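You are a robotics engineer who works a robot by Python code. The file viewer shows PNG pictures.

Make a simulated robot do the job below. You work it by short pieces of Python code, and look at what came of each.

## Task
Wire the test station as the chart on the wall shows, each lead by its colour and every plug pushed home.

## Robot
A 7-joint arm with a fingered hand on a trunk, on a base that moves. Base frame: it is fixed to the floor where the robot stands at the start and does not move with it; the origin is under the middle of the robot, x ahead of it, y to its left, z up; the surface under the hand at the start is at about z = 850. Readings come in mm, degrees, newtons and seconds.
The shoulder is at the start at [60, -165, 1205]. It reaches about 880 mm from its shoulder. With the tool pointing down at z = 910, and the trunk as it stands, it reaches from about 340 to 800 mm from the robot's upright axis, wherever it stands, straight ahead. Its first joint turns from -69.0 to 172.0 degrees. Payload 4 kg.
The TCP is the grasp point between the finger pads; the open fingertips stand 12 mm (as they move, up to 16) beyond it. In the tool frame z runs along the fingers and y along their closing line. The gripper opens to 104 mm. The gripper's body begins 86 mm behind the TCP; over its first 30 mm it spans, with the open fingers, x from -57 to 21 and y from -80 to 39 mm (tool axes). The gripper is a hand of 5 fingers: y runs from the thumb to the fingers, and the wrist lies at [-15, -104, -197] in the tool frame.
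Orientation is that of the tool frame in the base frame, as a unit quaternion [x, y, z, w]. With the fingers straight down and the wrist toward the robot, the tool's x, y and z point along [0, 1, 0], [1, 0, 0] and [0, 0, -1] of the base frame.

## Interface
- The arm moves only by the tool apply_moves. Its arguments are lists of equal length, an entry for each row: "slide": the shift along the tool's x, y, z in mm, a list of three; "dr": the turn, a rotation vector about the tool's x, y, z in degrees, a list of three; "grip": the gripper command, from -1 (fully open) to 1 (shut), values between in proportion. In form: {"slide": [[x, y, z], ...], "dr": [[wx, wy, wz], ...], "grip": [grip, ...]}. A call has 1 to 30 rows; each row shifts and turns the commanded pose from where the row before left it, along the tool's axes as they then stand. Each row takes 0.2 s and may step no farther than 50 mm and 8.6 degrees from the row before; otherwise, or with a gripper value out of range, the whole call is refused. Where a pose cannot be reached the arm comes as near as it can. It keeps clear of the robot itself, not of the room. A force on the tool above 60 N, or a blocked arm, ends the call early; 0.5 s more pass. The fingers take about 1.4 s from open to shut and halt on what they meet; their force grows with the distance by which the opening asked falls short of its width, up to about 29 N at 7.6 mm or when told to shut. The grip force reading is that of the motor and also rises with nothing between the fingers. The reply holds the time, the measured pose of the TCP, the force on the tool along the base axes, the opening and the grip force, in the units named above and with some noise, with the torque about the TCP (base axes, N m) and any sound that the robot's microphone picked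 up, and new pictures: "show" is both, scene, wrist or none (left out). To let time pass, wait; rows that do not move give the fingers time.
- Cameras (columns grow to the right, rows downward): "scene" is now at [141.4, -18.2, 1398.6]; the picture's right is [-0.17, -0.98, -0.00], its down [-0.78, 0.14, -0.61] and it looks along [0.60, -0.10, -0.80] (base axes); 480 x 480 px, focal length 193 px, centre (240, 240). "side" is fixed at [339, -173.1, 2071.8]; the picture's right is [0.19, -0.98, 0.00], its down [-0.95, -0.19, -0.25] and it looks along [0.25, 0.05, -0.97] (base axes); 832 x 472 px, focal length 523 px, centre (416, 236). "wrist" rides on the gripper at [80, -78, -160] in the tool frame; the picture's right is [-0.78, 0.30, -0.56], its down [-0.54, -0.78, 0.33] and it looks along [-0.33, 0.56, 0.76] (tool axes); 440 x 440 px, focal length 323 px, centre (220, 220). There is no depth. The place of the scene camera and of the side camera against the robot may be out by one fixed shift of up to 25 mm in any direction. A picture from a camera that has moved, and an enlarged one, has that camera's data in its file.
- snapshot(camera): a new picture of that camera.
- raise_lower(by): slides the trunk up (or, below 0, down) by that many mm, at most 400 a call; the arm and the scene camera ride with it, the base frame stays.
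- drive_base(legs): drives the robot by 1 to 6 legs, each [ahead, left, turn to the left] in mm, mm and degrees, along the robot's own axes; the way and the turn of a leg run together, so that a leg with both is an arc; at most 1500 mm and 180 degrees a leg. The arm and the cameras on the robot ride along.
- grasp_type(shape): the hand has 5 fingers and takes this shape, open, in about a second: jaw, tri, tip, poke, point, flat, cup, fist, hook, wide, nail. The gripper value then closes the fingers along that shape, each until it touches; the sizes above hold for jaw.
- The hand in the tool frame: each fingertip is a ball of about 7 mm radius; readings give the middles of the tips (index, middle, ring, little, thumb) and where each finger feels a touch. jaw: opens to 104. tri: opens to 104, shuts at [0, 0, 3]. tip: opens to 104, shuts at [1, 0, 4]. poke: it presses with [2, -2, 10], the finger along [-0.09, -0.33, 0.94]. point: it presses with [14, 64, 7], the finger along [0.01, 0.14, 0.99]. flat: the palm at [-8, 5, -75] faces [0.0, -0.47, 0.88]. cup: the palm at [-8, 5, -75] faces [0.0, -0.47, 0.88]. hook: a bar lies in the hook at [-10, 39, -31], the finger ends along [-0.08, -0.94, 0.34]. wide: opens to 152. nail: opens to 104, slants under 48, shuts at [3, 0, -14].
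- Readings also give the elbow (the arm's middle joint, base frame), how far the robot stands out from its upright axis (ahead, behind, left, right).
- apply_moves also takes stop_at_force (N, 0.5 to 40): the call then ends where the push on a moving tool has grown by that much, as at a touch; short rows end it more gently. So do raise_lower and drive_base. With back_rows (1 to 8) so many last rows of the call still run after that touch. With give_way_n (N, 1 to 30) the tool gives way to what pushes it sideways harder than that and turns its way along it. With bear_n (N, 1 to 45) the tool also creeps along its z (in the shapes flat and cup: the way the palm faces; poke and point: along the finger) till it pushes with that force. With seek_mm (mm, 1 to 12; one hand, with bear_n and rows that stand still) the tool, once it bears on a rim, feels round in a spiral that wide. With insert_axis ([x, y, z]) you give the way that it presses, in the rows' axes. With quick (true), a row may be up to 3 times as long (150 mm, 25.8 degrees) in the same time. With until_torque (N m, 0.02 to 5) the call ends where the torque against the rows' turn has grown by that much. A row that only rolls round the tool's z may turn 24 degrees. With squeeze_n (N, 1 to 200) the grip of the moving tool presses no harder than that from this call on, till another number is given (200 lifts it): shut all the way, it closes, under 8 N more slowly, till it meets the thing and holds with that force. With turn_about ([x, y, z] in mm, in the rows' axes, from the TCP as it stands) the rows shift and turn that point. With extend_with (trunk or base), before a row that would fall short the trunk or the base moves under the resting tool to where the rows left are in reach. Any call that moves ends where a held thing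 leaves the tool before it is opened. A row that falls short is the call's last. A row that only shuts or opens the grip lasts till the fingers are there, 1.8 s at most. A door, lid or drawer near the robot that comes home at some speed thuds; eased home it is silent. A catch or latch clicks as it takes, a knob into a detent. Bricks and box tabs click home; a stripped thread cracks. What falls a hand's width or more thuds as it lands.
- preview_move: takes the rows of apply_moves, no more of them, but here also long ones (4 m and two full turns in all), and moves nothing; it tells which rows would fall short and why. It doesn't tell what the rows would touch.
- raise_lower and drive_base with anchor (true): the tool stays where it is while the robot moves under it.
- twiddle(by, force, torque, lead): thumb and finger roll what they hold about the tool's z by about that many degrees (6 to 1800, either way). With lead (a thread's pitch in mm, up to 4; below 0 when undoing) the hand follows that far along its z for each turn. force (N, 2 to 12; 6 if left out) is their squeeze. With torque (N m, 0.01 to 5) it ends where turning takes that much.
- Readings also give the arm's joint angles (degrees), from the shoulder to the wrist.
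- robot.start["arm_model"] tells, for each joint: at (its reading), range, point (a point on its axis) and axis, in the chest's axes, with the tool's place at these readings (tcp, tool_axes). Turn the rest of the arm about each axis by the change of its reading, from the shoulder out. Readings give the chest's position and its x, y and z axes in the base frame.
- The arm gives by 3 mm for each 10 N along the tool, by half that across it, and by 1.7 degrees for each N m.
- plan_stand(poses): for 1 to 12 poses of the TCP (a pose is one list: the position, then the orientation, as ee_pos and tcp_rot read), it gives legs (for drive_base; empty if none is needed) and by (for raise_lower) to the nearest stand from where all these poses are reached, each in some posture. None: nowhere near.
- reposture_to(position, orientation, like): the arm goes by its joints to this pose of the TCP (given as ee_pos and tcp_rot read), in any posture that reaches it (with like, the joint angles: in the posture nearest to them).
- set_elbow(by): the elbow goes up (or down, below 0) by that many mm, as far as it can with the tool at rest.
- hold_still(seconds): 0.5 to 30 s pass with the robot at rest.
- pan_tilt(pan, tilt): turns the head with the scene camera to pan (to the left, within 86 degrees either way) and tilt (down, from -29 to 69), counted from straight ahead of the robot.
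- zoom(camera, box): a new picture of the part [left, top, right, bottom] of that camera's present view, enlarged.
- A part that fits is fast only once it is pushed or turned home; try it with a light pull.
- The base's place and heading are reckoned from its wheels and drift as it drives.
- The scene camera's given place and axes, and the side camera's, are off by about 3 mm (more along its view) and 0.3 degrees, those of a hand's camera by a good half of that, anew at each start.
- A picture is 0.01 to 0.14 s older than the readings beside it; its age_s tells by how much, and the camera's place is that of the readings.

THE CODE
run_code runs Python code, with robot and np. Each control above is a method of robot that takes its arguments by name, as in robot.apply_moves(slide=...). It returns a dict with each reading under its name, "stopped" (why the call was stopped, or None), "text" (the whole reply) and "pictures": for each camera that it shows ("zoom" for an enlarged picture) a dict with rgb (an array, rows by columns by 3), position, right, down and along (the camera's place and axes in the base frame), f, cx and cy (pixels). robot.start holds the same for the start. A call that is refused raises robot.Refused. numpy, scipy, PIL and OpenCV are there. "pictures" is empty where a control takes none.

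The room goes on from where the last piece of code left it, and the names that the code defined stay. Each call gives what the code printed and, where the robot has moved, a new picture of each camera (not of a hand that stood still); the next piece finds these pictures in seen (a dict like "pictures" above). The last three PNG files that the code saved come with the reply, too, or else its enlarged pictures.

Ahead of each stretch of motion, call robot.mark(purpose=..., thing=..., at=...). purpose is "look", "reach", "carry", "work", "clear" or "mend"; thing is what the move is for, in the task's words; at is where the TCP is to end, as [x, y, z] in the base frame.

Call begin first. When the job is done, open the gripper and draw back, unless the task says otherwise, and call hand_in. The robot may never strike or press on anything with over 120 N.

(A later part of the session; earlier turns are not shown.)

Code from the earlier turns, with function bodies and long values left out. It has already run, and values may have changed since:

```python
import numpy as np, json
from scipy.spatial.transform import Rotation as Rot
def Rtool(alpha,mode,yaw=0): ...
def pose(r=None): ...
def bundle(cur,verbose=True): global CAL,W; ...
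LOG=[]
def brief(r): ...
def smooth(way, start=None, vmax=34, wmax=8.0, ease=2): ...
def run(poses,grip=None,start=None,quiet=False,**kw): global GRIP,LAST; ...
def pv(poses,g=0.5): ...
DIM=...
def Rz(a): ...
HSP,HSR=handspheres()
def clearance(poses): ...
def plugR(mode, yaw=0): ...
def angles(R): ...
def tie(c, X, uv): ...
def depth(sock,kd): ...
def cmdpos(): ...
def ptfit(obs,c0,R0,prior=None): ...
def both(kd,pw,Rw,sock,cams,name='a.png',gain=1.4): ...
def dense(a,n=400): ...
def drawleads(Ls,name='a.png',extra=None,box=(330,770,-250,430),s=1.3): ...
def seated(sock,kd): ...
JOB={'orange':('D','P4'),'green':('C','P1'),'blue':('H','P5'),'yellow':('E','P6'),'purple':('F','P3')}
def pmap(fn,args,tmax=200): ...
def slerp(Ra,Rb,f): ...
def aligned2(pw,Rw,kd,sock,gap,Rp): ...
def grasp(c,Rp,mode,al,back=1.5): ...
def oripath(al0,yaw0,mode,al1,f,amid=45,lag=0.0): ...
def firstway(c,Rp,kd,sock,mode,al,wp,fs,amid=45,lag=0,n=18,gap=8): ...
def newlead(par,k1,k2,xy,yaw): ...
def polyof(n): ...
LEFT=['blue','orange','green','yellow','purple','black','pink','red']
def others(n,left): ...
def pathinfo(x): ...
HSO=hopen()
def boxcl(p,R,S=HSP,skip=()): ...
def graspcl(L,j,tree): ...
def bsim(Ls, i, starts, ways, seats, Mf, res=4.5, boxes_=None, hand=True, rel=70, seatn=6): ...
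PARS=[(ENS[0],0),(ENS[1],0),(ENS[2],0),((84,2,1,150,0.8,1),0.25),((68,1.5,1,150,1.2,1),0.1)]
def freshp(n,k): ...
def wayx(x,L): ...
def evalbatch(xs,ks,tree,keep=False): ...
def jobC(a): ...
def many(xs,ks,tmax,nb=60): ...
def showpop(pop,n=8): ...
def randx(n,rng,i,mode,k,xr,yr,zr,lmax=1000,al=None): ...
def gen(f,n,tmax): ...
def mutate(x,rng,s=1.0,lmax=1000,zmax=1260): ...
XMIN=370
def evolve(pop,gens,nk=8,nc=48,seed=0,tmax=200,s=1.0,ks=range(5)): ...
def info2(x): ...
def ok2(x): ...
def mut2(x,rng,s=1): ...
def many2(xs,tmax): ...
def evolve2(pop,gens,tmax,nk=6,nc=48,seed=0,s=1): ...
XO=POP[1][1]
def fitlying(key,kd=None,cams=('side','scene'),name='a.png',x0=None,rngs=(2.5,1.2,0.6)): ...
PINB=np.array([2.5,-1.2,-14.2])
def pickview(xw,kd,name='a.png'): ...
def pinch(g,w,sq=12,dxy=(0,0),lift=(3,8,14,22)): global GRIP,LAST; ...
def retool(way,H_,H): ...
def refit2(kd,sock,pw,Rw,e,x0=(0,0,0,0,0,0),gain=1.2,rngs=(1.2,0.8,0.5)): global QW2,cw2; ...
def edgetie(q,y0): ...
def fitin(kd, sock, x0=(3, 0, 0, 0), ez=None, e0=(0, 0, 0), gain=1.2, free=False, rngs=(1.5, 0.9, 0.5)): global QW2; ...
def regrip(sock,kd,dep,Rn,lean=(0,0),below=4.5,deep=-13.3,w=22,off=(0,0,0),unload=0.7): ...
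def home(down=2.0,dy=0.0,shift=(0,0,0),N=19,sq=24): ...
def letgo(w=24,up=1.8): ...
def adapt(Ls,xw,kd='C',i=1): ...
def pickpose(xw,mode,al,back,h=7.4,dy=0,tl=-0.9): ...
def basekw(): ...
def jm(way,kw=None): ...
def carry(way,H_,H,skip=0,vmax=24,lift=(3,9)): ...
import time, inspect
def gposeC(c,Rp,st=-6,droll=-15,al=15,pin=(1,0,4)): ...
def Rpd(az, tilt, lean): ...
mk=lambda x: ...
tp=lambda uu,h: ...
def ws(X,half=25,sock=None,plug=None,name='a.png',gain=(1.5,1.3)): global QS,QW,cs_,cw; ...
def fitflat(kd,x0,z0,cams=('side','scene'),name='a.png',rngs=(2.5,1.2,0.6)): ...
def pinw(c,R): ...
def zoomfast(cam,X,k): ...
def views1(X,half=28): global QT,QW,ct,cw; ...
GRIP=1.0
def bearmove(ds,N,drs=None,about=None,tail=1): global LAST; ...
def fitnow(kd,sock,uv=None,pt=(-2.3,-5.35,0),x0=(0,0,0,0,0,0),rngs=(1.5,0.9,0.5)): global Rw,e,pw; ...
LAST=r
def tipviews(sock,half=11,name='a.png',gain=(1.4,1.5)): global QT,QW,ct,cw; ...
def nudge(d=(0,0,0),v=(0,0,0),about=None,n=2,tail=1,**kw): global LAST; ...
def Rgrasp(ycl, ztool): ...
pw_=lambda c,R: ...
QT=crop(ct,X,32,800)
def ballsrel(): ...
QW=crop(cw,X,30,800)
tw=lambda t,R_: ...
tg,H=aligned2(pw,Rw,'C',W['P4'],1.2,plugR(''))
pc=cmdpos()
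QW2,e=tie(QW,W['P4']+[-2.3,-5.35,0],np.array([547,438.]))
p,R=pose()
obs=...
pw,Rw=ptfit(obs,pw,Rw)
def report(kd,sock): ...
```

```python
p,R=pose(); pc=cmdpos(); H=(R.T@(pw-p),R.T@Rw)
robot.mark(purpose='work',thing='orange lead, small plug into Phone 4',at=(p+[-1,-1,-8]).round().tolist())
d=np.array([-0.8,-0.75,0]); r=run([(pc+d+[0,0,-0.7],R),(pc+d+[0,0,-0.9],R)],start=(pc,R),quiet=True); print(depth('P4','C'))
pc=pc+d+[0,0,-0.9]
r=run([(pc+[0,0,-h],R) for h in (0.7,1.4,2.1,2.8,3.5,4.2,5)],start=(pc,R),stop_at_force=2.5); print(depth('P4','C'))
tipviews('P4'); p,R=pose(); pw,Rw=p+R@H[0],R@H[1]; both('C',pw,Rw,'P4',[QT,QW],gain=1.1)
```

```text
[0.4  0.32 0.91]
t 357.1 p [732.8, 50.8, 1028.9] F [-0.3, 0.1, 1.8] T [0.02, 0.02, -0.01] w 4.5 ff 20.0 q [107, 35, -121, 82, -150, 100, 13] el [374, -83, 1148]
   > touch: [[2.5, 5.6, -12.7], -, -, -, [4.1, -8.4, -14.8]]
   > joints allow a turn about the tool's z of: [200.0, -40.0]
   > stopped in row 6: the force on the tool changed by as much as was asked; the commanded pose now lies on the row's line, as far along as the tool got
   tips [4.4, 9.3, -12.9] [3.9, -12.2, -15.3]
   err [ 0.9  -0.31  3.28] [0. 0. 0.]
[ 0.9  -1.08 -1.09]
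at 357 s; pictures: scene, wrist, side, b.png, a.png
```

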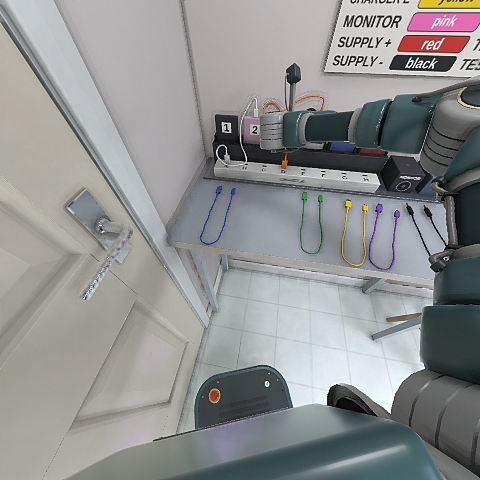

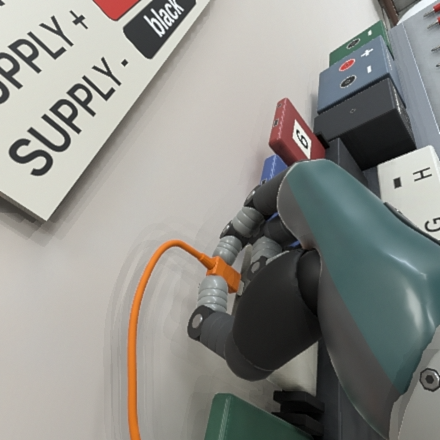

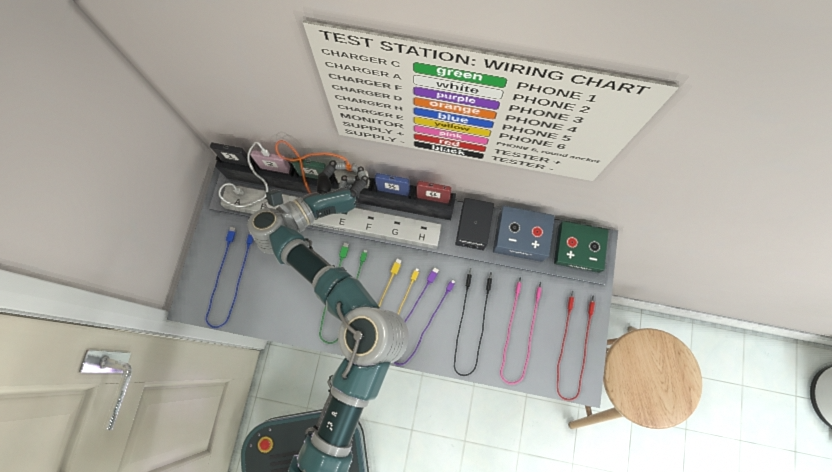

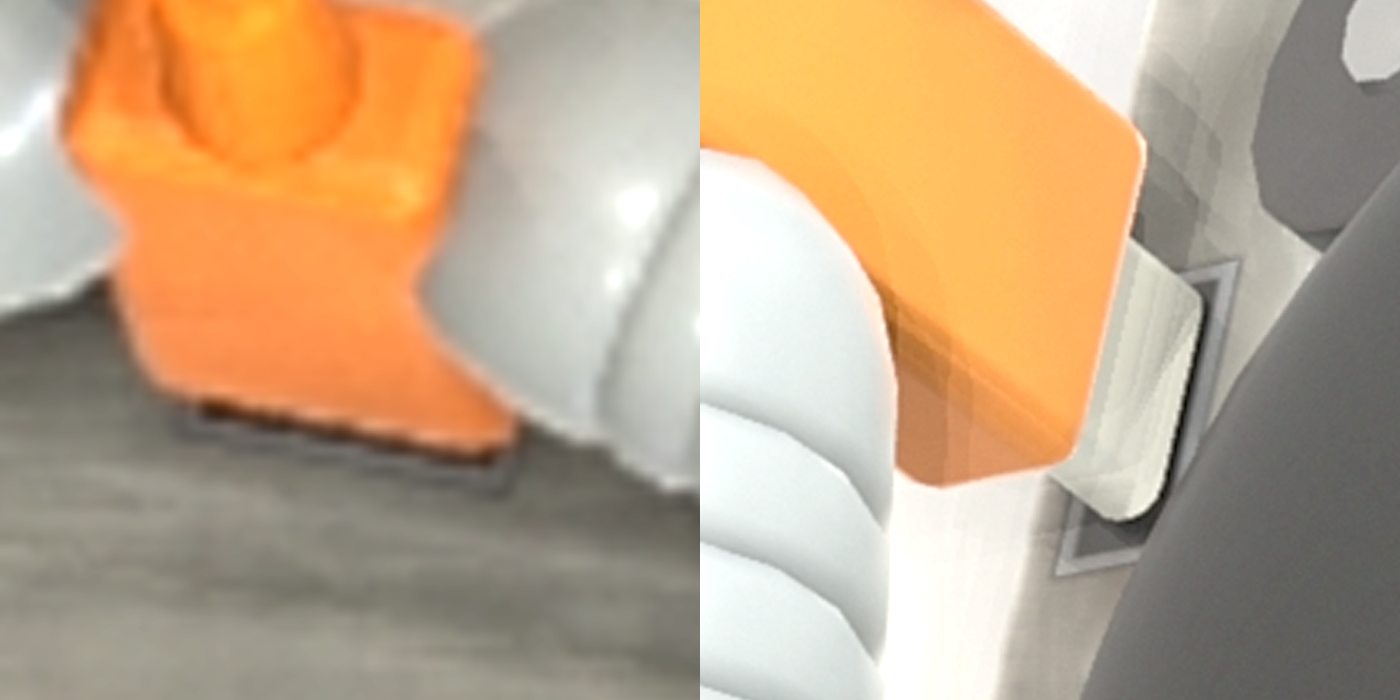

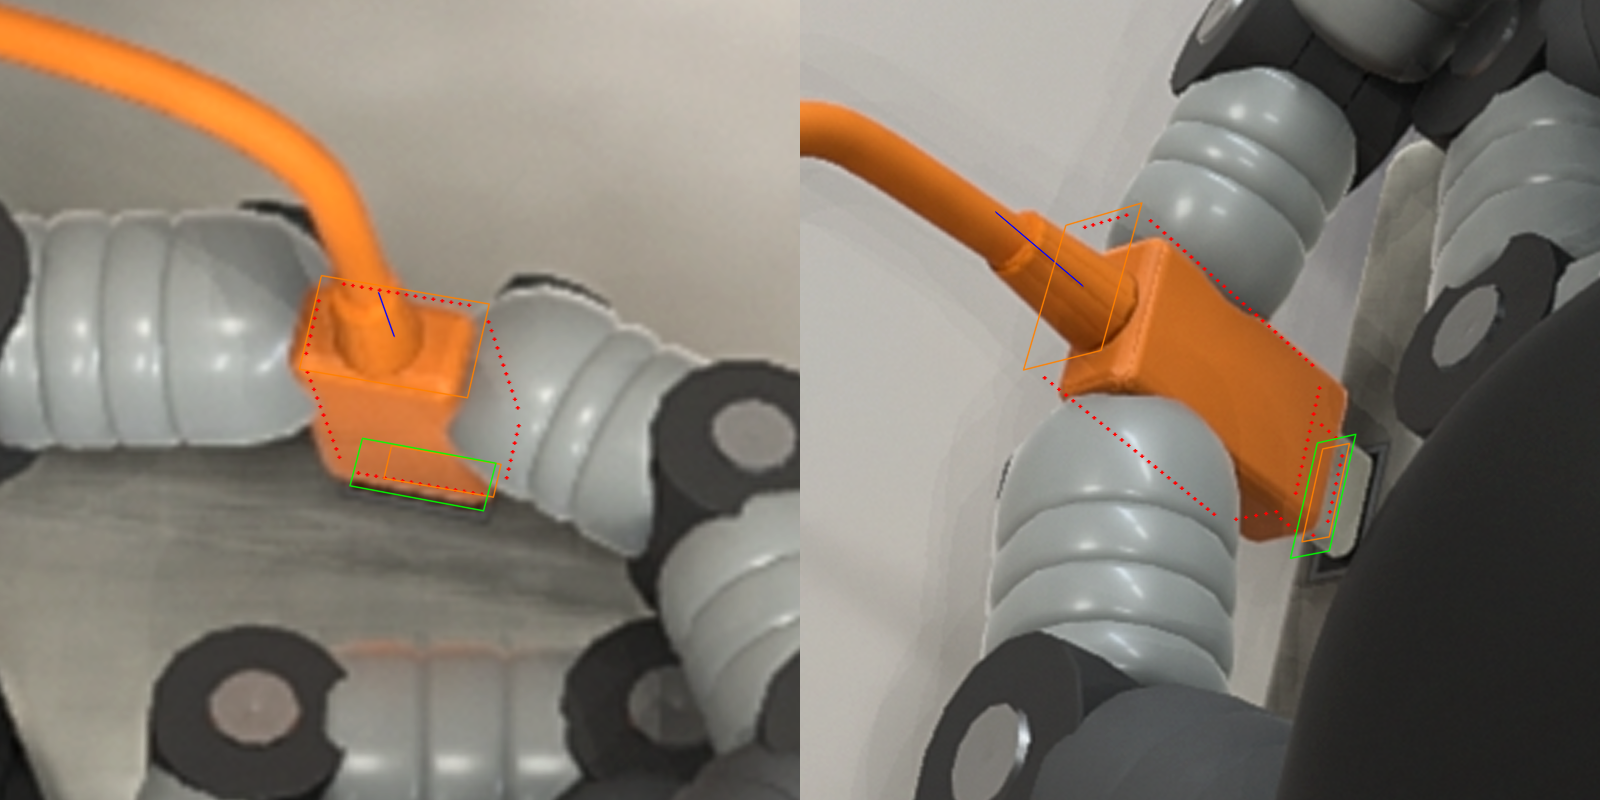

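```python
def seek(N=18,mm=1.5,sq=24):
    global LAST
    p,R=pose(); r=robot.apply_moves(slide=[[0,0,0]]*3,dr=[[0,0,0]]*3,grip=[GRIP]*3,bear_n=N,seek_mm=mm,insert_axis=(R.T@[0,0,-1.0]).tolist(),squeeze_n=sq); LAST=r; LOG.append(r); brief(r); return r
r=seek(); print(depth('P4','C'))
tipviews('P4'); both('C',*seated('P4','C'),'P4',[QT,QW],gain=1.1)
```

```text
t 363.9 p [731.8, 50.1, 1018.4] F [-0.2, 0.3, 4.9] T [0.04, 0.03, 0.01] w 5.6 ff 24.1 q [107, 35, -118, 80, -144, 99, 7] el [374, -83, 1149]
   > mean force: [0.58, 0.17, 7.82]
   > touch: [[4.1, 3.9, -14.0], -, -, -, [3.3, -7.6, -14.1]]
   > joints allow a turn about the tool's z of: [270.0, -50.0]
   > the tool went since the first touch: [0.8, 0.2, -9.4]
   > heard: snap
   > stopped in row 3: it sank and bears again, or is held from two sides; the commanded pose is now the measured one
   tips [3.9, 8.1, -13.6] [3.3, -12.7, -14.5]
[-1.84 -1.49 -9.7 ]
at 364 s; pictures: scene, wrist, side, b.png, a.png
```

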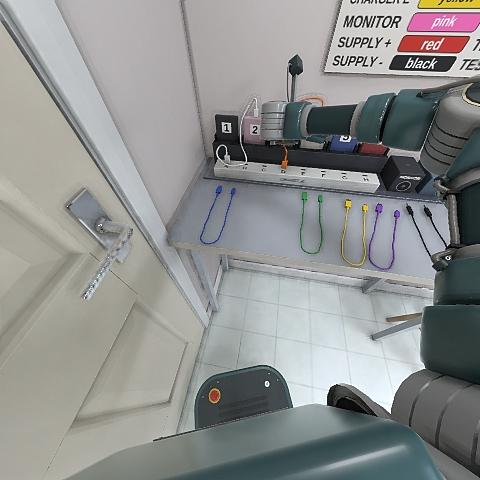

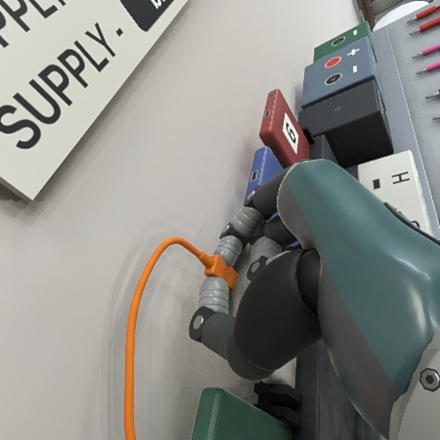

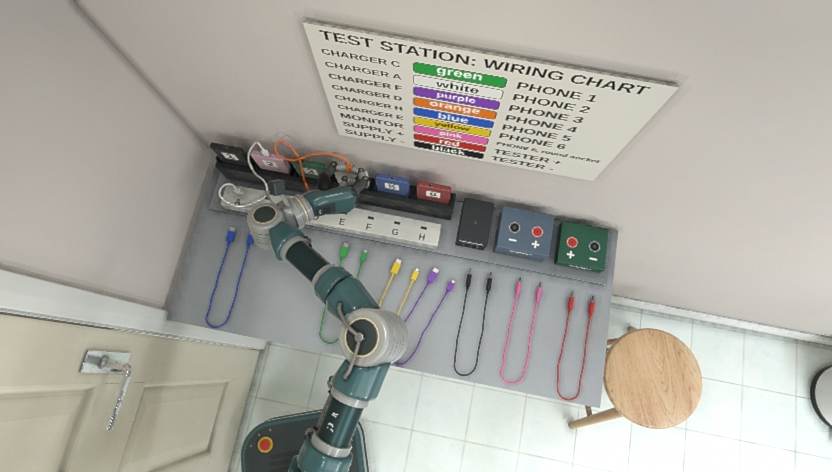

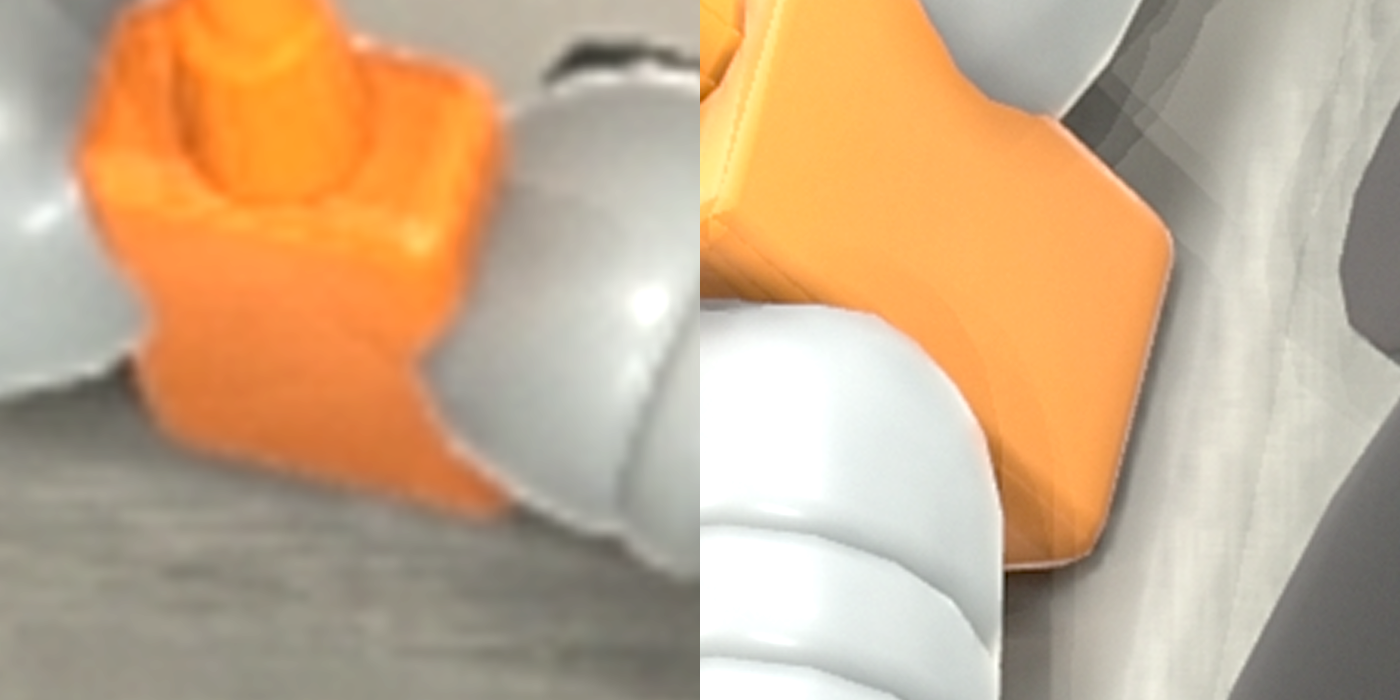

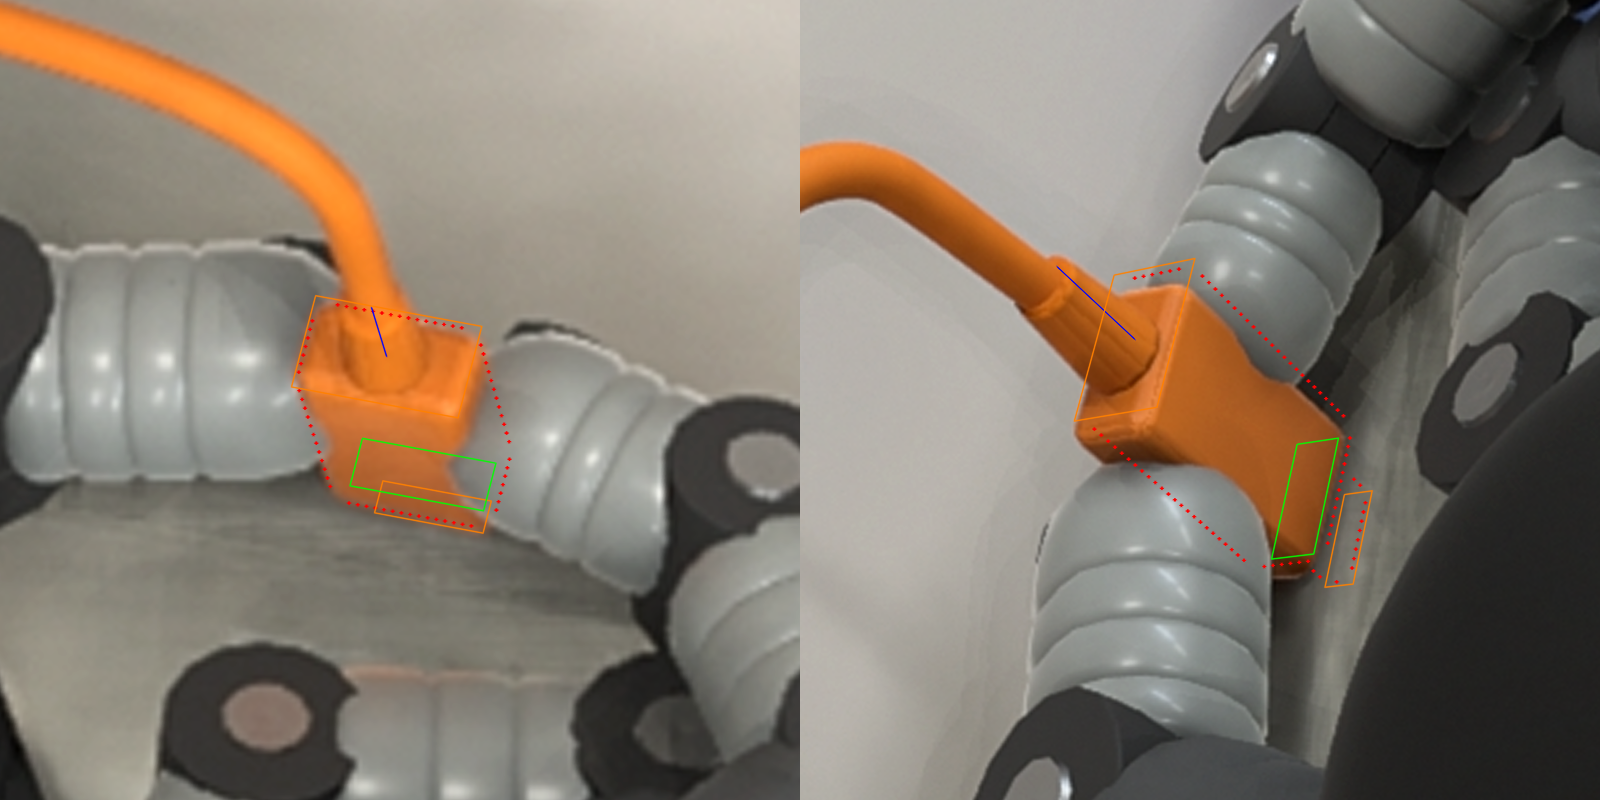

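```python
robot.mark(purpose='clear',thing='orange lead, small plug',at=[680,50,1035])
letgo(24,up=1.2)
p,R=pose(); pc=cmdpos(); r=run(smooth([(pc+[-14,0,3],R),(pc+[-55,-2,12],R)],start=(pc,R),vmax=22),start=(pc,R))
print(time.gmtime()[3:5])
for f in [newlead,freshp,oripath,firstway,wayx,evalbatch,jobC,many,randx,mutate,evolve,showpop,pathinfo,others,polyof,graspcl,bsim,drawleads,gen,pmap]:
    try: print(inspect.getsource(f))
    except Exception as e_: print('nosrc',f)
print(PARS,JOB if len(str(JOB))<600 else 'big',XO,LEFT,XMIN)
```

```text
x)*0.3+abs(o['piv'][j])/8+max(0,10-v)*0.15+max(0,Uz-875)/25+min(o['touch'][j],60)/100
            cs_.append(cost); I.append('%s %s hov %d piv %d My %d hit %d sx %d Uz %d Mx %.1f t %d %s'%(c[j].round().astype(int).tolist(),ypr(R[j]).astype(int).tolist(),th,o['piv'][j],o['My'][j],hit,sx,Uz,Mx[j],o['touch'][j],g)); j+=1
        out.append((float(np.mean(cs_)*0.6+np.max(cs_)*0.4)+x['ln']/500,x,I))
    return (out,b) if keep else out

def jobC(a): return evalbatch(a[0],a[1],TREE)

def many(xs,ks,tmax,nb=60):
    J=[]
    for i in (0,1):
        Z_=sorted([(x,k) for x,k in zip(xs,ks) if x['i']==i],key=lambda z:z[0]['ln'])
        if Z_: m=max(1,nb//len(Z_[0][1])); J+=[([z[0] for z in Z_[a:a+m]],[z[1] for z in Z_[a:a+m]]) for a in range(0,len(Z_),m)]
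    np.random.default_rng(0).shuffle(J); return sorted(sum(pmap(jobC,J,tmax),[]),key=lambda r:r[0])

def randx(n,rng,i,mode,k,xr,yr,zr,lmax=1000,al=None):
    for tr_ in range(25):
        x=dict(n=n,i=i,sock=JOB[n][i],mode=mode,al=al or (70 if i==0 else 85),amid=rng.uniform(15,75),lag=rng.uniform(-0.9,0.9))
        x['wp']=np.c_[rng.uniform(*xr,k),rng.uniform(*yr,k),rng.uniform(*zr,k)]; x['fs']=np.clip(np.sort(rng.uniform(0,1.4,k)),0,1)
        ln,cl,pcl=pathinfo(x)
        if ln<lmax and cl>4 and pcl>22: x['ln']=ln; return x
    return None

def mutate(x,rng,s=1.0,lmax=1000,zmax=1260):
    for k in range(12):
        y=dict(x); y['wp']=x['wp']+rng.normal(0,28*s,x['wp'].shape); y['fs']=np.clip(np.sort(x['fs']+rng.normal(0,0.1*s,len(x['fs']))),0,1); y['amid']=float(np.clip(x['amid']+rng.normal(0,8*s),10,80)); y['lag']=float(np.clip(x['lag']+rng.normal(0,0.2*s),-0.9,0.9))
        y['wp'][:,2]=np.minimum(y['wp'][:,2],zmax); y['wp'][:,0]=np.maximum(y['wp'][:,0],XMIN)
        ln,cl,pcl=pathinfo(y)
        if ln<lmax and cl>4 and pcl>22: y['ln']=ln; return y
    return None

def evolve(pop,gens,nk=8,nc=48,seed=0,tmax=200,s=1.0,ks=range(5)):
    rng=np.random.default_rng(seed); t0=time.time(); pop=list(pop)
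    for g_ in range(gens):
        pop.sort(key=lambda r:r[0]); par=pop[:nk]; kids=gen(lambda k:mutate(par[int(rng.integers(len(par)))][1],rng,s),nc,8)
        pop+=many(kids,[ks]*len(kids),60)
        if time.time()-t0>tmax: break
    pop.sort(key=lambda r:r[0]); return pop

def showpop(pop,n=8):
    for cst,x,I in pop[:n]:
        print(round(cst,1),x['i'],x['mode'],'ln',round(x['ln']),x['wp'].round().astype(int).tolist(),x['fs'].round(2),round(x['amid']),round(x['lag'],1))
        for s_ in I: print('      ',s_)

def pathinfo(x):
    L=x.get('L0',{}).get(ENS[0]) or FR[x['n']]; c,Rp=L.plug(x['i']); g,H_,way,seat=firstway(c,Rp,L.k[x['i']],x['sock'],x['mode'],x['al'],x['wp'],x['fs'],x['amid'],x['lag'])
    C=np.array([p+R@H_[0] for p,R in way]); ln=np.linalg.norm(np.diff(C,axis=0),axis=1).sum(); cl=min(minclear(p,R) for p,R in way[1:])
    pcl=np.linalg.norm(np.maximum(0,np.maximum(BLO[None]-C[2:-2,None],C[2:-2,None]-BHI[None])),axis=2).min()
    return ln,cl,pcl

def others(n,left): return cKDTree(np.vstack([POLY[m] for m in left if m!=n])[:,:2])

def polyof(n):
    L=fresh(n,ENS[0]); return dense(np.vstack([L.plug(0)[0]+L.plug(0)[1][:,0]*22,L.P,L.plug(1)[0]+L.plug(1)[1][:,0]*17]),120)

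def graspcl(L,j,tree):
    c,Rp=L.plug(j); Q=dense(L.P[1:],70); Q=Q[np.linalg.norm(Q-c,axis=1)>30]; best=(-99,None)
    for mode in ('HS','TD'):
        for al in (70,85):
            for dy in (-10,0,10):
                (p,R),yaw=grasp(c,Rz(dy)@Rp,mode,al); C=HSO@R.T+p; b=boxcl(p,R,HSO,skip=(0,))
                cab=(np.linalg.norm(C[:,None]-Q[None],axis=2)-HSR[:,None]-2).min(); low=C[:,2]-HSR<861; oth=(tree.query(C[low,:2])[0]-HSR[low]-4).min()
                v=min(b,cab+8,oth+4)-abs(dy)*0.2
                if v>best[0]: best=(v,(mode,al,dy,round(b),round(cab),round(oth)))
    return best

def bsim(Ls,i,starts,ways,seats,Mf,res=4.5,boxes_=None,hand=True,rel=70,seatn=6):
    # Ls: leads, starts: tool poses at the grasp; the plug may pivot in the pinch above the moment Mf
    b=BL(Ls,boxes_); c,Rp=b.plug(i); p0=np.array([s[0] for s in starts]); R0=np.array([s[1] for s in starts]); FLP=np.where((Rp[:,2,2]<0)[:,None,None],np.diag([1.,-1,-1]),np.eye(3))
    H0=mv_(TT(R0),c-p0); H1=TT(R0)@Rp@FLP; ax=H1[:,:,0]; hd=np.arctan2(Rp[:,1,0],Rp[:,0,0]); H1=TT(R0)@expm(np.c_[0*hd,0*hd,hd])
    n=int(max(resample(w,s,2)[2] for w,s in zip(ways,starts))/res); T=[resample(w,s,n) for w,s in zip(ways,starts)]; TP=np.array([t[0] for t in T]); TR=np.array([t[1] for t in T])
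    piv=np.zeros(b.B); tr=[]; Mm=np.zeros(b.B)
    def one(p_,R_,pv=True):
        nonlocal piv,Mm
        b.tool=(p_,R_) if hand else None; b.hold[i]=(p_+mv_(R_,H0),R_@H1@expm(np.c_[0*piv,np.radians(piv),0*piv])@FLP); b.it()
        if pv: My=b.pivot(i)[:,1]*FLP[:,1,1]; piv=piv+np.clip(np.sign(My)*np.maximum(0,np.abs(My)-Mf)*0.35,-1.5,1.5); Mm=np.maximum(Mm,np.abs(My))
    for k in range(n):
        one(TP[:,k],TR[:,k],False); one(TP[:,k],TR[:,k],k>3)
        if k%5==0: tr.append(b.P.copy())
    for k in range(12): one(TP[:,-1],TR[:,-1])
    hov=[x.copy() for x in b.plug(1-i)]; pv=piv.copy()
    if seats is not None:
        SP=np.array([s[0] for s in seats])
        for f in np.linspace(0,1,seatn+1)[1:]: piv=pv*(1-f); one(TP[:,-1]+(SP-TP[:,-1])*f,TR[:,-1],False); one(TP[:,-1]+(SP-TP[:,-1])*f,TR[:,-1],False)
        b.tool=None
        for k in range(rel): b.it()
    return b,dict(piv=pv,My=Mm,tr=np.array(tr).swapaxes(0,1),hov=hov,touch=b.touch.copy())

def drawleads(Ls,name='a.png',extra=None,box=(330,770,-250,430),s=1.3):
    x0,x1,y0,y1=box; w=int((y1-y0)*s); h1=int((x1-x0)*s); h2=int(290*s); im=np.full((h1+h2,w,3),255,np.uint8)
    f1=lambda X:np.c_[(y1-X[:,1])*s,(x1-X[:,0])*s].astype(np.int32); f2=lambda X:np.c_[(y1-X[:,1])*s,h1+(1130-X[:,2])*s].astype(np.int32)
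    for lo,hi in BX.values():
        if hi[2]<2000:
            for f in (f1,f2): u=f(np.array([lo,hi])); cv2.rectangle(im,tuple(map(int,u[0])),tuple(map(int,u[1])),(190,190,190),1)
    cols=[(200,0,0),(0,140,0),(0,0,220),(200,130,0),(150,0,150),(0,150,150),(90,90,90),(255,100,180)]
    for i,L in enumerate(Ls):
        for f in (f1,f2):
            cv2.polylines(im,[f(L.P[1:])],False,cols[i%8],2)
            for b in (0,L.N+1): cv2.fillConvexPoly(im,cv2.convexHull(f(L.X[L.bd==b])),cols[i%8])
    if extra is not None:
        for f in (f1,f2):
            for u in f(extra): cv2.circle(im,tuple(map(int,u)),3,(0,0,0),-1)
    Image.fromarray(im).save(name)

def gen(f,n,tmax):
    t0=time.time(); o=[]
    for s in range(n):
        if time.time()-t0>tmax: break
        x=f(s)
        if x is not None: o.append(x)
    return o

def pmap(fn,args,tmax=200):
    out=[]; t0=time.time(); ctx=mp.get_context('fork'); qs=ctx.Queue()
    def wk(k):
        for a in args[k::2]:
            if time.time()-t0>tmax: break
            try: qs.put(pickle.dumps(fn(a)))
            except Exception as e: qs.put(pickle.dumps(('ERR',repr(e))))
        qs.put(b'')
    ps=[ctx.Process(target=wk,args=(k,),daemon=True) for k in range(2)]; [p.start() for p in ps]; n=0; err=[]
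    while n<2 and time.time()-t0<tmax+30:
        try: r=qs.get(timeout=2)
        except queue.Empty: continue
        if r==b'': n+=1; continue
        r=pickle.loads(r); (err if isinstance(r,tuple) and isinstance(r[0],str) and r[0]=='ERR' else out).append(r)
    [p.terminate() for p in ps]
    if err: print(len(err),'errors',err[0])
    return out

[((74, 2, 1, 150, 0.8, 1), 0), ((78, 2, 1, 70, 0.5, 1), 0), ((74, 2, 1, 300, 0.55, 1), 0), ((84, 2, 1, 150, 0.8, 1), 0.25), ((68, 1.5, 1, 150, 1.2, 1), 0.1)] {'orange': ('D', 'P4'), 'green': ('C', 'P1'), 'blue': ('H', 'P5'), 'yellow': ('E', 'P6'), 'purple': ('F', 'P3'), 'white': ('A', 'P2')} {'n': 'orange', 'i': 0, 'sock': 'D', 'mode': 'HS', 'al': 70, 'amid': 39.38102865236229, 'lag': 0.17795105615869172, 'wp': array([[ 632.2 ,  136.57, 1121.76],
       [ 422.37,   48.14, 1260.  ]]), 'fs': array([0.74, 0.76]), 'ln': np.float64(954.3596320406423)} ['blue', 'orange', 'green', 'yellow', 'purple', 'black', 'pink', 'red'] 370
at 368 s; pictures: scene, wrist, side
```

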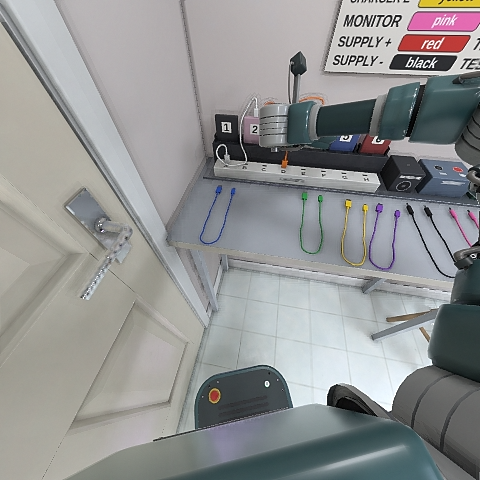

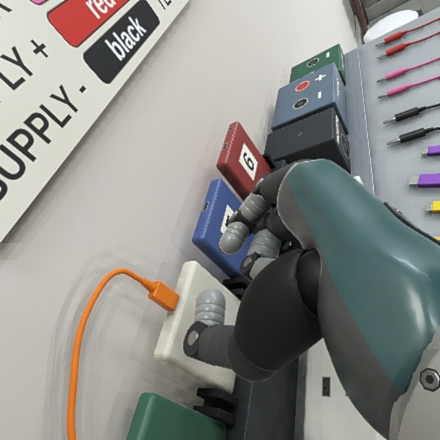

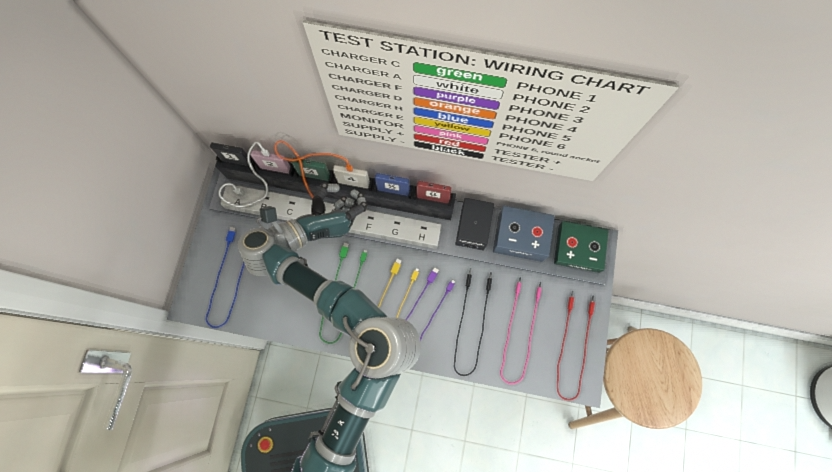

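```python
AZR=(-38,115)
def graspcl(L,j,tree):
    c,Rp=L.plug(j); Q=dense(L.P[1:],70); Q=Q[np.linalg.norm(Q-c,axis=1)>30]; best=(-30,None); yw=np.degrees(np.arctan2(Rp[1,0],Rp[0,0]))
    for mode in MODES:
        for dy in (-8,0,8):
            az=(yw+dy+(0 if mode=='HS' else 180)+180)%360-180; out=max(0,AZR[0]-az,az-AZR[1])
            (p,R),yaw=grasp(c,Rz(dy)@Rp,mode,80); C=HSO@R.T+p; b=boxcl(p,R,HSO,skip=(0,))
            cab=(np.linalg.norm(C[:,None]-Q[None],axis=2)-HSR[:,None]-2).min(); low=C[:,2]-HSR<861; oth=(tree.query(C[low,:2])[0]-HSR[low]-4).min()
            v=min(b,cab+8,oth+4,12)-abs(dy)*0.2-out*0.5
            if v>best[0]: best=(v,(mode,dy,round(b),round(cab),round(oth),round(out)))
    return best
LEFT=['blue','green','yellow','purple','black','pink','red']; TREE=others('green',LEFT); MODES=('HS',); KS=[0,2,4]
rng=np.random.default_rng(1); t0=time.time()
xs=gen(lambda s:randx('green',rng,0,'HS',1,(430,700),(-60,300),(890,1120),lmax=480),150,15)+gen(lambda s:randx('green',rng,0,'HS',2,(400,700),(-80,320),(880,1150),lmax=680),150,20)
print(len(xs),time.time()-t0); popG=many(xs,[[0]]*len(xs),150); print(time.time()-t0,len(popG)); showpop(popG,14)
```

```text
300 6.873826503753662
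29.978381872177124 300
3.9 0 HS ln 418 [[656, -40, 979]] [0.78] 73 -0.1
       [538, -22, 854] [-70, 1, -177] hov 2 piv 0 My 18 hit 0 sx 31 Uz 896 Mx 0.9 t 0 ('HS', 8, 30, 15, 10, 24)
6.4 0 HS ln 393 [[676, -25, 969], [656, 176, 937]] [1. 1.] 57 -0.8
       [556, -24, 854] [-89, -1, -180] hov 0 piv 0 My 13 hit 0 sx 38 Uz 897 Mx 0.0 t 109 ('HS', 8, 7, 14, 24, 43)
7.5 0 HS ln 416 [[653, 103, 1081]] [1.] 65 0.8
       [550, 8, 854] [-101, 0, -179] hov 0 piv 0 My 17 hit 0 sx 26 Uz 897 Mx 0.5 t 29 ('HS', 8, 3, 14, 61, 55)
7.6 0 HS ln 415 [[689, 82, 1063]] [0.9] 65 0.8
       [545, 7, 854] [-107, -1, -179] hov 0 piv 0 My 17 hit 0 sx 25 Uz 897 Mx 0.3 t 16 ('HS', 8, 4, 14, 63, 61)
7.7 0 HS ln 379 [[647, 38, 1034]] [1.] 58 0.4
       [550, 3, 854] [-104, 0, -179] hov 0 piv 0 My 13 hit 0 sx 25 Uz 897 Mx 0.4 t 13 ('HS', 8, 2, 14, 58, 58)
7.9 0 HS ln 529 [[622, 24, 1035], [607, 2, 1111]] [0.17 1.  ] 37 0.0
       [556, 0, 854] [-97, 0, -179] hov 0 piv 0 My 18 hit 0 sx 28 Uz 897 Mx 0.4 t 35 ('HS', 8, 1, 14, 52, 51)
7.9 0 HS ln 616 [[487, 141, 1012], [649, 7, 1020]] [0.37 0.84] 29 -0.1
       [539, 8, 854] [-105, 0, -180] hov 37 piv 0 My 12 hit 0 sx 34 Uz 897 Mx 0.2 t 38 ('HS', 8, 12, 14, 61, 59)
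8.0 0 HS ln 381 [[624, 55, 1050]] [0.75] 37 -0.3
       [548, 5, 854] [-102, -1, -180] hov 29 piv 0 My 12 hit 0 sx 32 Uz 897 Mx 0.2 t 34 ('HS', 8, 5, 14, 58, 56)
8.1 0 HS ln 400 [[646, 171, 1074]] [0.56] 64 -0.5
       [548, 16, 854] [-107, -1, -179] hov 1 piv 0 My 23 hit 0 sx 30 Uz 897 Mx 0.3 t 22 None
8.3 0 HS ln 382 [[663, 81, 1054]] [1.] 43 0.3
       [551, 3, 854] [-104, -1, -179] hov 0 piv 0 My 11 hit 0 sx 25 Uz 897 Mx 0.3 t 57 ('HS', 8, 1, 14, 58, 58)
8.4 0 HS ln 679 [[555, 227, 1000], [576, -1, 987]] [0.06 1.  ] 69 0.1
       [542, 1, 854] [-106, -1, -179] hov 21 piv 0 My 20 hit 0 sx 41 Uz 898 Mx 0.3 t 38 ('HS', 8, 8, 13, 56, 60)
8.4 0 HS ln 447 [[618, -13, 1045]] [0.92] 51 -0.5
       [559, -8, 854] [-108, -3, -180] hov 1 piv 0 My 14 hit 0 sx 25 Uz 897 Mx 0.0 t 23 None
8.5 0 HS ln 530 [[657, 46, 1007], [602, 0, 1080]] [1. 1.] 60 -0.9
       [546, -2, 854] [-114, -3, -180] hov 0 piv 0 My 14 hit 0 sx 25 Uz 898 Mx 0.0 t 18 None
8.5 0 HS ln 612 [[607, 291, 928], [633, 180, 1087]] [0.59 0.98] 54 -0.0
       [537, 60, 854] [-114, 0, -178] hov 2 piv 0 My 9 hit 0 sx 36 Uz 898 Mx 0.9 t 98 ('HS', 8, 9, 14, 113, 68)
at 368 s; pictures: none, as the robot has not moved
```

```python
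kw0=basekw(); print(kw0)
for base,dz in ((kw0['base'],kw0['dz']),((0,0,0),-130),((0,0,0),0),((0,150,0),-130),((-20,250,-20),-130)):
    print(base,dz)
    for pos in ([545,0,857.4],[480,100,857.4]):
        for al in (70,85):
            print('  ',pos,al,{yw:int(jm([(np.array(pos)-Rtool(al,'HS',yw)@PINB,Rtool(al,'HS',yw))],dict(base=base,dz=dz))[0]) for yw in (-110,-90,-75,-60,-45,-30,0,90,110,130,150)})
```

```text
{'base': (-61.0, 124.4, 20.3), 'dz': -133.79999999999995}
(-61.0, 124.4, 20.3) -133.79999999999995
   [545, 0, 857.4] 70 {-110: 6, -90: 7, -75: 8, -60: 10, -45: 12, -30: 14, 0: 17, 90: 31, 110: 19, 130: 27, 150: 32}
   [545, 0, 857.4] 85 {-110: 14, -90: 10, -75: 10, -60: 10, -45: 12, -30: 13, 0: 17, 90: 29, 110: 32, 130: 20, 150: 26}
   [480, 100, 857.4] 70 {-110: 15, -90: 13, -75: 12, -60: 13, -45: 13, -30: 15, 0: 16, 90: 16, 110: 23, 130: 18, 150: 19}
   [480, 100, 857.4] 85 {-110: 23, -90: 18, -75: 16, -60: 15, -45: 15, -30: 15, 0: 17, 90: 18, 110: 20, 130: 25, 150: 18}
(0, 0, 0) -130
   [545, 0, 857.4] 70 {-110: 5, -90: 4, -75: 7, -60: 10, -45: 13, -30: 16, 0: 22, 90: 30, 110: 36, 130: 12, 150: 23}
   [545, 0, 857.4] 85 {-110: 19, -90: 13, -75: 11, -60: 11, -45: 13, -30: 15, 0: 20, 90: 32, 110: 34, 130: 29, 150: 13}
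   [480, 100, 857.4] 70 {-110: 12, -90: 6, -75: 5, -60: 4, -45: 5, -30: 7, 0: 12, 90: 25, 110: 28, 130: 35, 150: 14}
   [480, 100, 857.4] 85 {-110: 24, -90: 17, -75: 12, -60: 10, -45: 9, -30: 9, 0: 12, 90: 30, 110: 29, 130: 32, 150: 18}
(0, 0, 0) 0
   [545, 0, 857.4] 70 {-110: -99, -90: -99, -75: 8, -60: 11, -45: 14, -30: 17, 0: 22, 90: 15, 110: 36, 130: 10, 150: 28}
   [545, 0, 857.4] 85 {-110: 22, -90: 17, -75: 15, -60: 15, -45: 16, -30: 18, 0: 23, 90: 23, 110: 25, 130: 34, 150: 24}
   [480, 100, 857.4] 70 {-110: 9, -90: 4, -75: 3, -60: 4, -45: 5, -30: 7, 0: 12, 90: 11, 110: 19, 130: 42, 150: 14}
   [480, 100, 857.4] 85 {-110: 23, -90: 16, -75: 12, -60: 10, -45: 9, -30: 9, 0: 12, 90: 24, 110: 20, 130: 27, 150: 26}
(0, 150, 0) -130
   [545, 0, 857.4] 70 {-110: 9, -90: 9, -75: 11, -60: 13, -45: 15, -30: 17, 0: 22, 90: 29, 110: 21, 130: 13, 150: 32}
   [545, 0, 857.4] 85 {-110: 16, -90: 13, -75: 13, -60: 13, -45: 15, -30: 16, 0: 21, 90: 28, 110: 32, 130: 8, 150: 26}
   [480, 100, 857.4] 70 {-110: 18, -90: 16, -75: 15, -60: 15, -45: 17, -30: 19, 0: 21, 90: 15, 110: 21, 130: 14, 150: 18}
   [480, 100, 857.4] 85 {-110: 26, -90: 21, -75: 19, -60: 18, -45: 18, -30: 18, 0: 21, 90: 16, 110: 19, 130: 24, 150: 9}
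(-20, 250, -20) -130
   [545, 0, 857.4] 70 {-110: -99, -90: -99, -75: 5, -60: 12, -45: 17, -30: 20, 0: 28, 90: 32, 110: 14, 130: 32, 150: 40}
   [545, 0, 857.4] 85 {-110: -99, -90: -99, -75: 1, -60: 9, -45: 14, -30: 18, 0: 25, 90: 41, 110: 5, 130: 25, 150: 45}
   [480, 100, 857.4] 70 {-110: 7, -90: 8, -75: 10, -60: 12, -45: 15, -30: 18, 0: 25, 90: 32, 110: 22, 130: 19, 150: 34}
   [480, 100, 857.4] 85 {-110: 16, -90: 13, -75: 13, -60: 14, -45: 16, -30: 18, 0: 24, 90: 31, 110: 35, 130: 8, 150: 29}
at 368 s; pictures: none, as the robot has not moved
```

```python
AZR=(-135,115); t0=time.time()
xs=[r[1] for r in popG[:70] if r[1]['ln']<560]; popG2=many(xs,[KS]*len(xs),100); popG2=evolve(popG2,3,nk=8,nc=40,tmax=70,ks=KS,s=0.8); print(time.time()-t0); showpop(popG2,8)
```

```text
44.937690019607544
3.4 0 HS ln 428 [[692, 81, 1071]] [0.81] 58 0.9
       [544, 11, 854] [-101, 0, -179] hov 0 piv 0 My 16 hit 0 sx 28 Uz 897 Mx 0.5 t 30 ('HS', 8, 10, 14, 63, 0)
       [549, 7, 854] [-103, 0, -180] hov 0 piv 0 My 16 hit 0 sx 28 Uz 897 Mx 0.3 t 31 ('HS', 8, 3, 14, 62, 0)
       [546, -3, 854] [-109, 0, -179] hov 0 piv 0 My 14 hit 0 sx 33 Uz 898 Mx 0.4 t 54 ('HS', 8, 2, 14, 55, 0)
3.8 0 HS ln 416 [[693, 64, 1057]] [0.82] 69 0.8
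       [542, 5, 854] [-100, 0, -179] hov 2 piv 0 My 21 hit 0 sx 32 Uz 896 Mx 0.3 t 36 ('HS', 8, 12, 14, 57, 0)
       [548, 4, 854] [-105, -1, -180] hov 38 piv 0 My 19 hit 0 sx 31 Uz 897 Mx 0.1 t 32 ('HS', 8, 3, 14, 59, 0)
       [547, -9, 854] [-105, 0, -179] hov 0 piv 0 My 21 hit 0 sx 34 Uz 898 Mx 0.5 t 52 ('HS', 8, 4, 14, 47, 0)
4.0 0 HS ln 436 [[705, 82, 1069]] [0.9] 72 0.9
       [546, 6, 854] [-104, 0, -179] hov 0 piv 0 My 20 hit 0 sx 26 Uz 897 Mx 0.5 t 19 ('HS', 8, 6, 14, 60, 0)
       [551, 6, 854] [-112, -1, 180] hov 0 piv 0 My 20 hit 0 sx 24 Uz 898 Mx 0.0 t 12 ('HS', 8, -3, 13, 64, 0)
       [547, -5, 854] [-108, 0, -179] hov 0 piv 0 My 18 hit 0 sx 28 Uz 898 Mx 0.5 t 85 ('HS', 8, 2, 14, 52, 0)
4.0 0 HS ln 415 [[684, 9, 1021]] [0.96] 61 0.3
       [551, -4, 854] [-103, -1, -179] hov 0 piv 0 My 14 hit 0 sx 24 Uz 897 Mx 0.4 t 14 ('HS', 8, 1, 14, 51, 0)
       [554, -1, 854] [-104, -1, -180] hov 0 piv 0 My 14 hit 0 sx 26 Uz 897 Mx 0.2 t 29 ('HS', 8, -2, 14, 56, 0)
       [550, -20, 854] [-98, 1, -177] hov 1 piv 0 My 13 hit 0 sx 24 Uz 899 Mx 1.1 t 137 ('HS', 8, 6, 15, 32, 0)
4.0 0 HS ln 385 [[508, 252, 881]] [0.38] 53 0.1
       [546, 5, 857] [-95, 4, 33] hov 13 piv 0 My 12 hit 0 sx 38 Uz 873 Mx 0.7 t 142 ('HS', 8, 13, 14, 53, 0)
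       [555, 4, 854] [-88, 1, 4] hov 2 piv 0 My 21 hit 0 sx 38 Uz 869 Mx 2.0 t 138 ('HS', 8, 7, 15, 50, 0)
       [556, 1, 854] [-81, 1, 4] hov 2 piv 0 My 13 hit 0 sx 38 Uz 867 Mx 1.1 t 149 ('HS', 8, 8, 15, 43, 0)
4.0 0 HS ln 453 [[465, 264, 879]] [0.39] 60 -0.3
       [541, 7, 857] [-97, 4, 34] hov 14 piv 0 My 8 hit 0 sx 38 Uz 873 Mx 0.6 t 156 ('HS', 8, 16, 14, 55, 0)
       [551, 8, 854] [-90, 1, 4] hov 2 piv 0 My 8 hit 0 sx 39 Uz 869 Mx 2.0 t 150 ('HS', 8, 11, 15, 54, 0)
       [550, 6, 854] [-88, 1, 4] hov 2 piv 0 My 8 hit 0 sx 36 Uz 867 Mx 1.1 t 160 ('HS', 8, 12, 15, 51, 0)
4.0 0 HS ln 425 [[511, 285, 912]] [0.28] 54 0.4
       [545, 8, 857] [-95, 4, 35] hov 15 piv 0 My 9 hit 0 sx 38 Uz 874 Mx 0.6 t 103 ('HS', 8, 13, 14, 57, 0)
       [554, 9, 854] [-89, 1, 4] hov 2 piv 0 My 9 hit 0 sx 39 Uz 870 Mx 2.0 t 96 ('HS', 8, 9, 15, 55, 0)
       [550, 6, 854] [-89, 1, 3] hov 2 piv 0 My 12 hit 0 sx 38 Uz 867 Mx 1.1 t 113 ('HS', 8, 12, 15, 51, 0)
4.1 0 HS ln 426 [[487, 266, 894]] [0.42] 60 -0.1
       [542, 9, 857] [-97, 4, 35] hov 15 piv 0 My 8 hit 0 sx 41 Uz 874 Mx 0.6 t 171 ('HS', 8, 15, 14, 58, 0)
       [553, 8, 854] [-91, 1, 4] hov 2 piv 0 My 8 hit 0 sx 41 Uz 869 Mx 1.9 t 155 ('HS', 8, 9, 15, 55, 0)
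       [553, 2, 854] [-89, 1, 3] hov 2 piv 0 My 7 hit 0 sx 37 Uz 865 Mx 1.1 t 181 ('HS', 8, 10, 15, 47, 0)
at 368 s; pictures: none, as the robot has not moved
```

```python
xa=fitlying('greenA',name='a.png'); xc=fitlying('greenC',name='b.png')
g=pickpose(xa,'HS',70,4); print(g[0],clearance([g]),jm([g]))
p,R=pose(); way=[(np.array([625,55,985.]),slerp(R,g[1],0.55)),(g[0]+[-2,0,45],g[1]),(g[0]+[0,0,14],g[1])]; P=smooth(way); print(len(P),pv(P),clearance(P))
```

```text
greenA [572.92  55.32  -4.32] was [573.09  55.29  -4.34] fit 0.76
greenC [570.67   7.2   -4.64] was [570.73   7.09  -4.36] fit 0.76
[571.31  54.02 843.22] {'table': (-0.5, 0, [3, 13, -13])} [18.]
10 every row is in reach {'table': (13.5, 9, [3, 13, -13])}
at 368 s; pictures: scene, wrist, side, a.png, b.png
```

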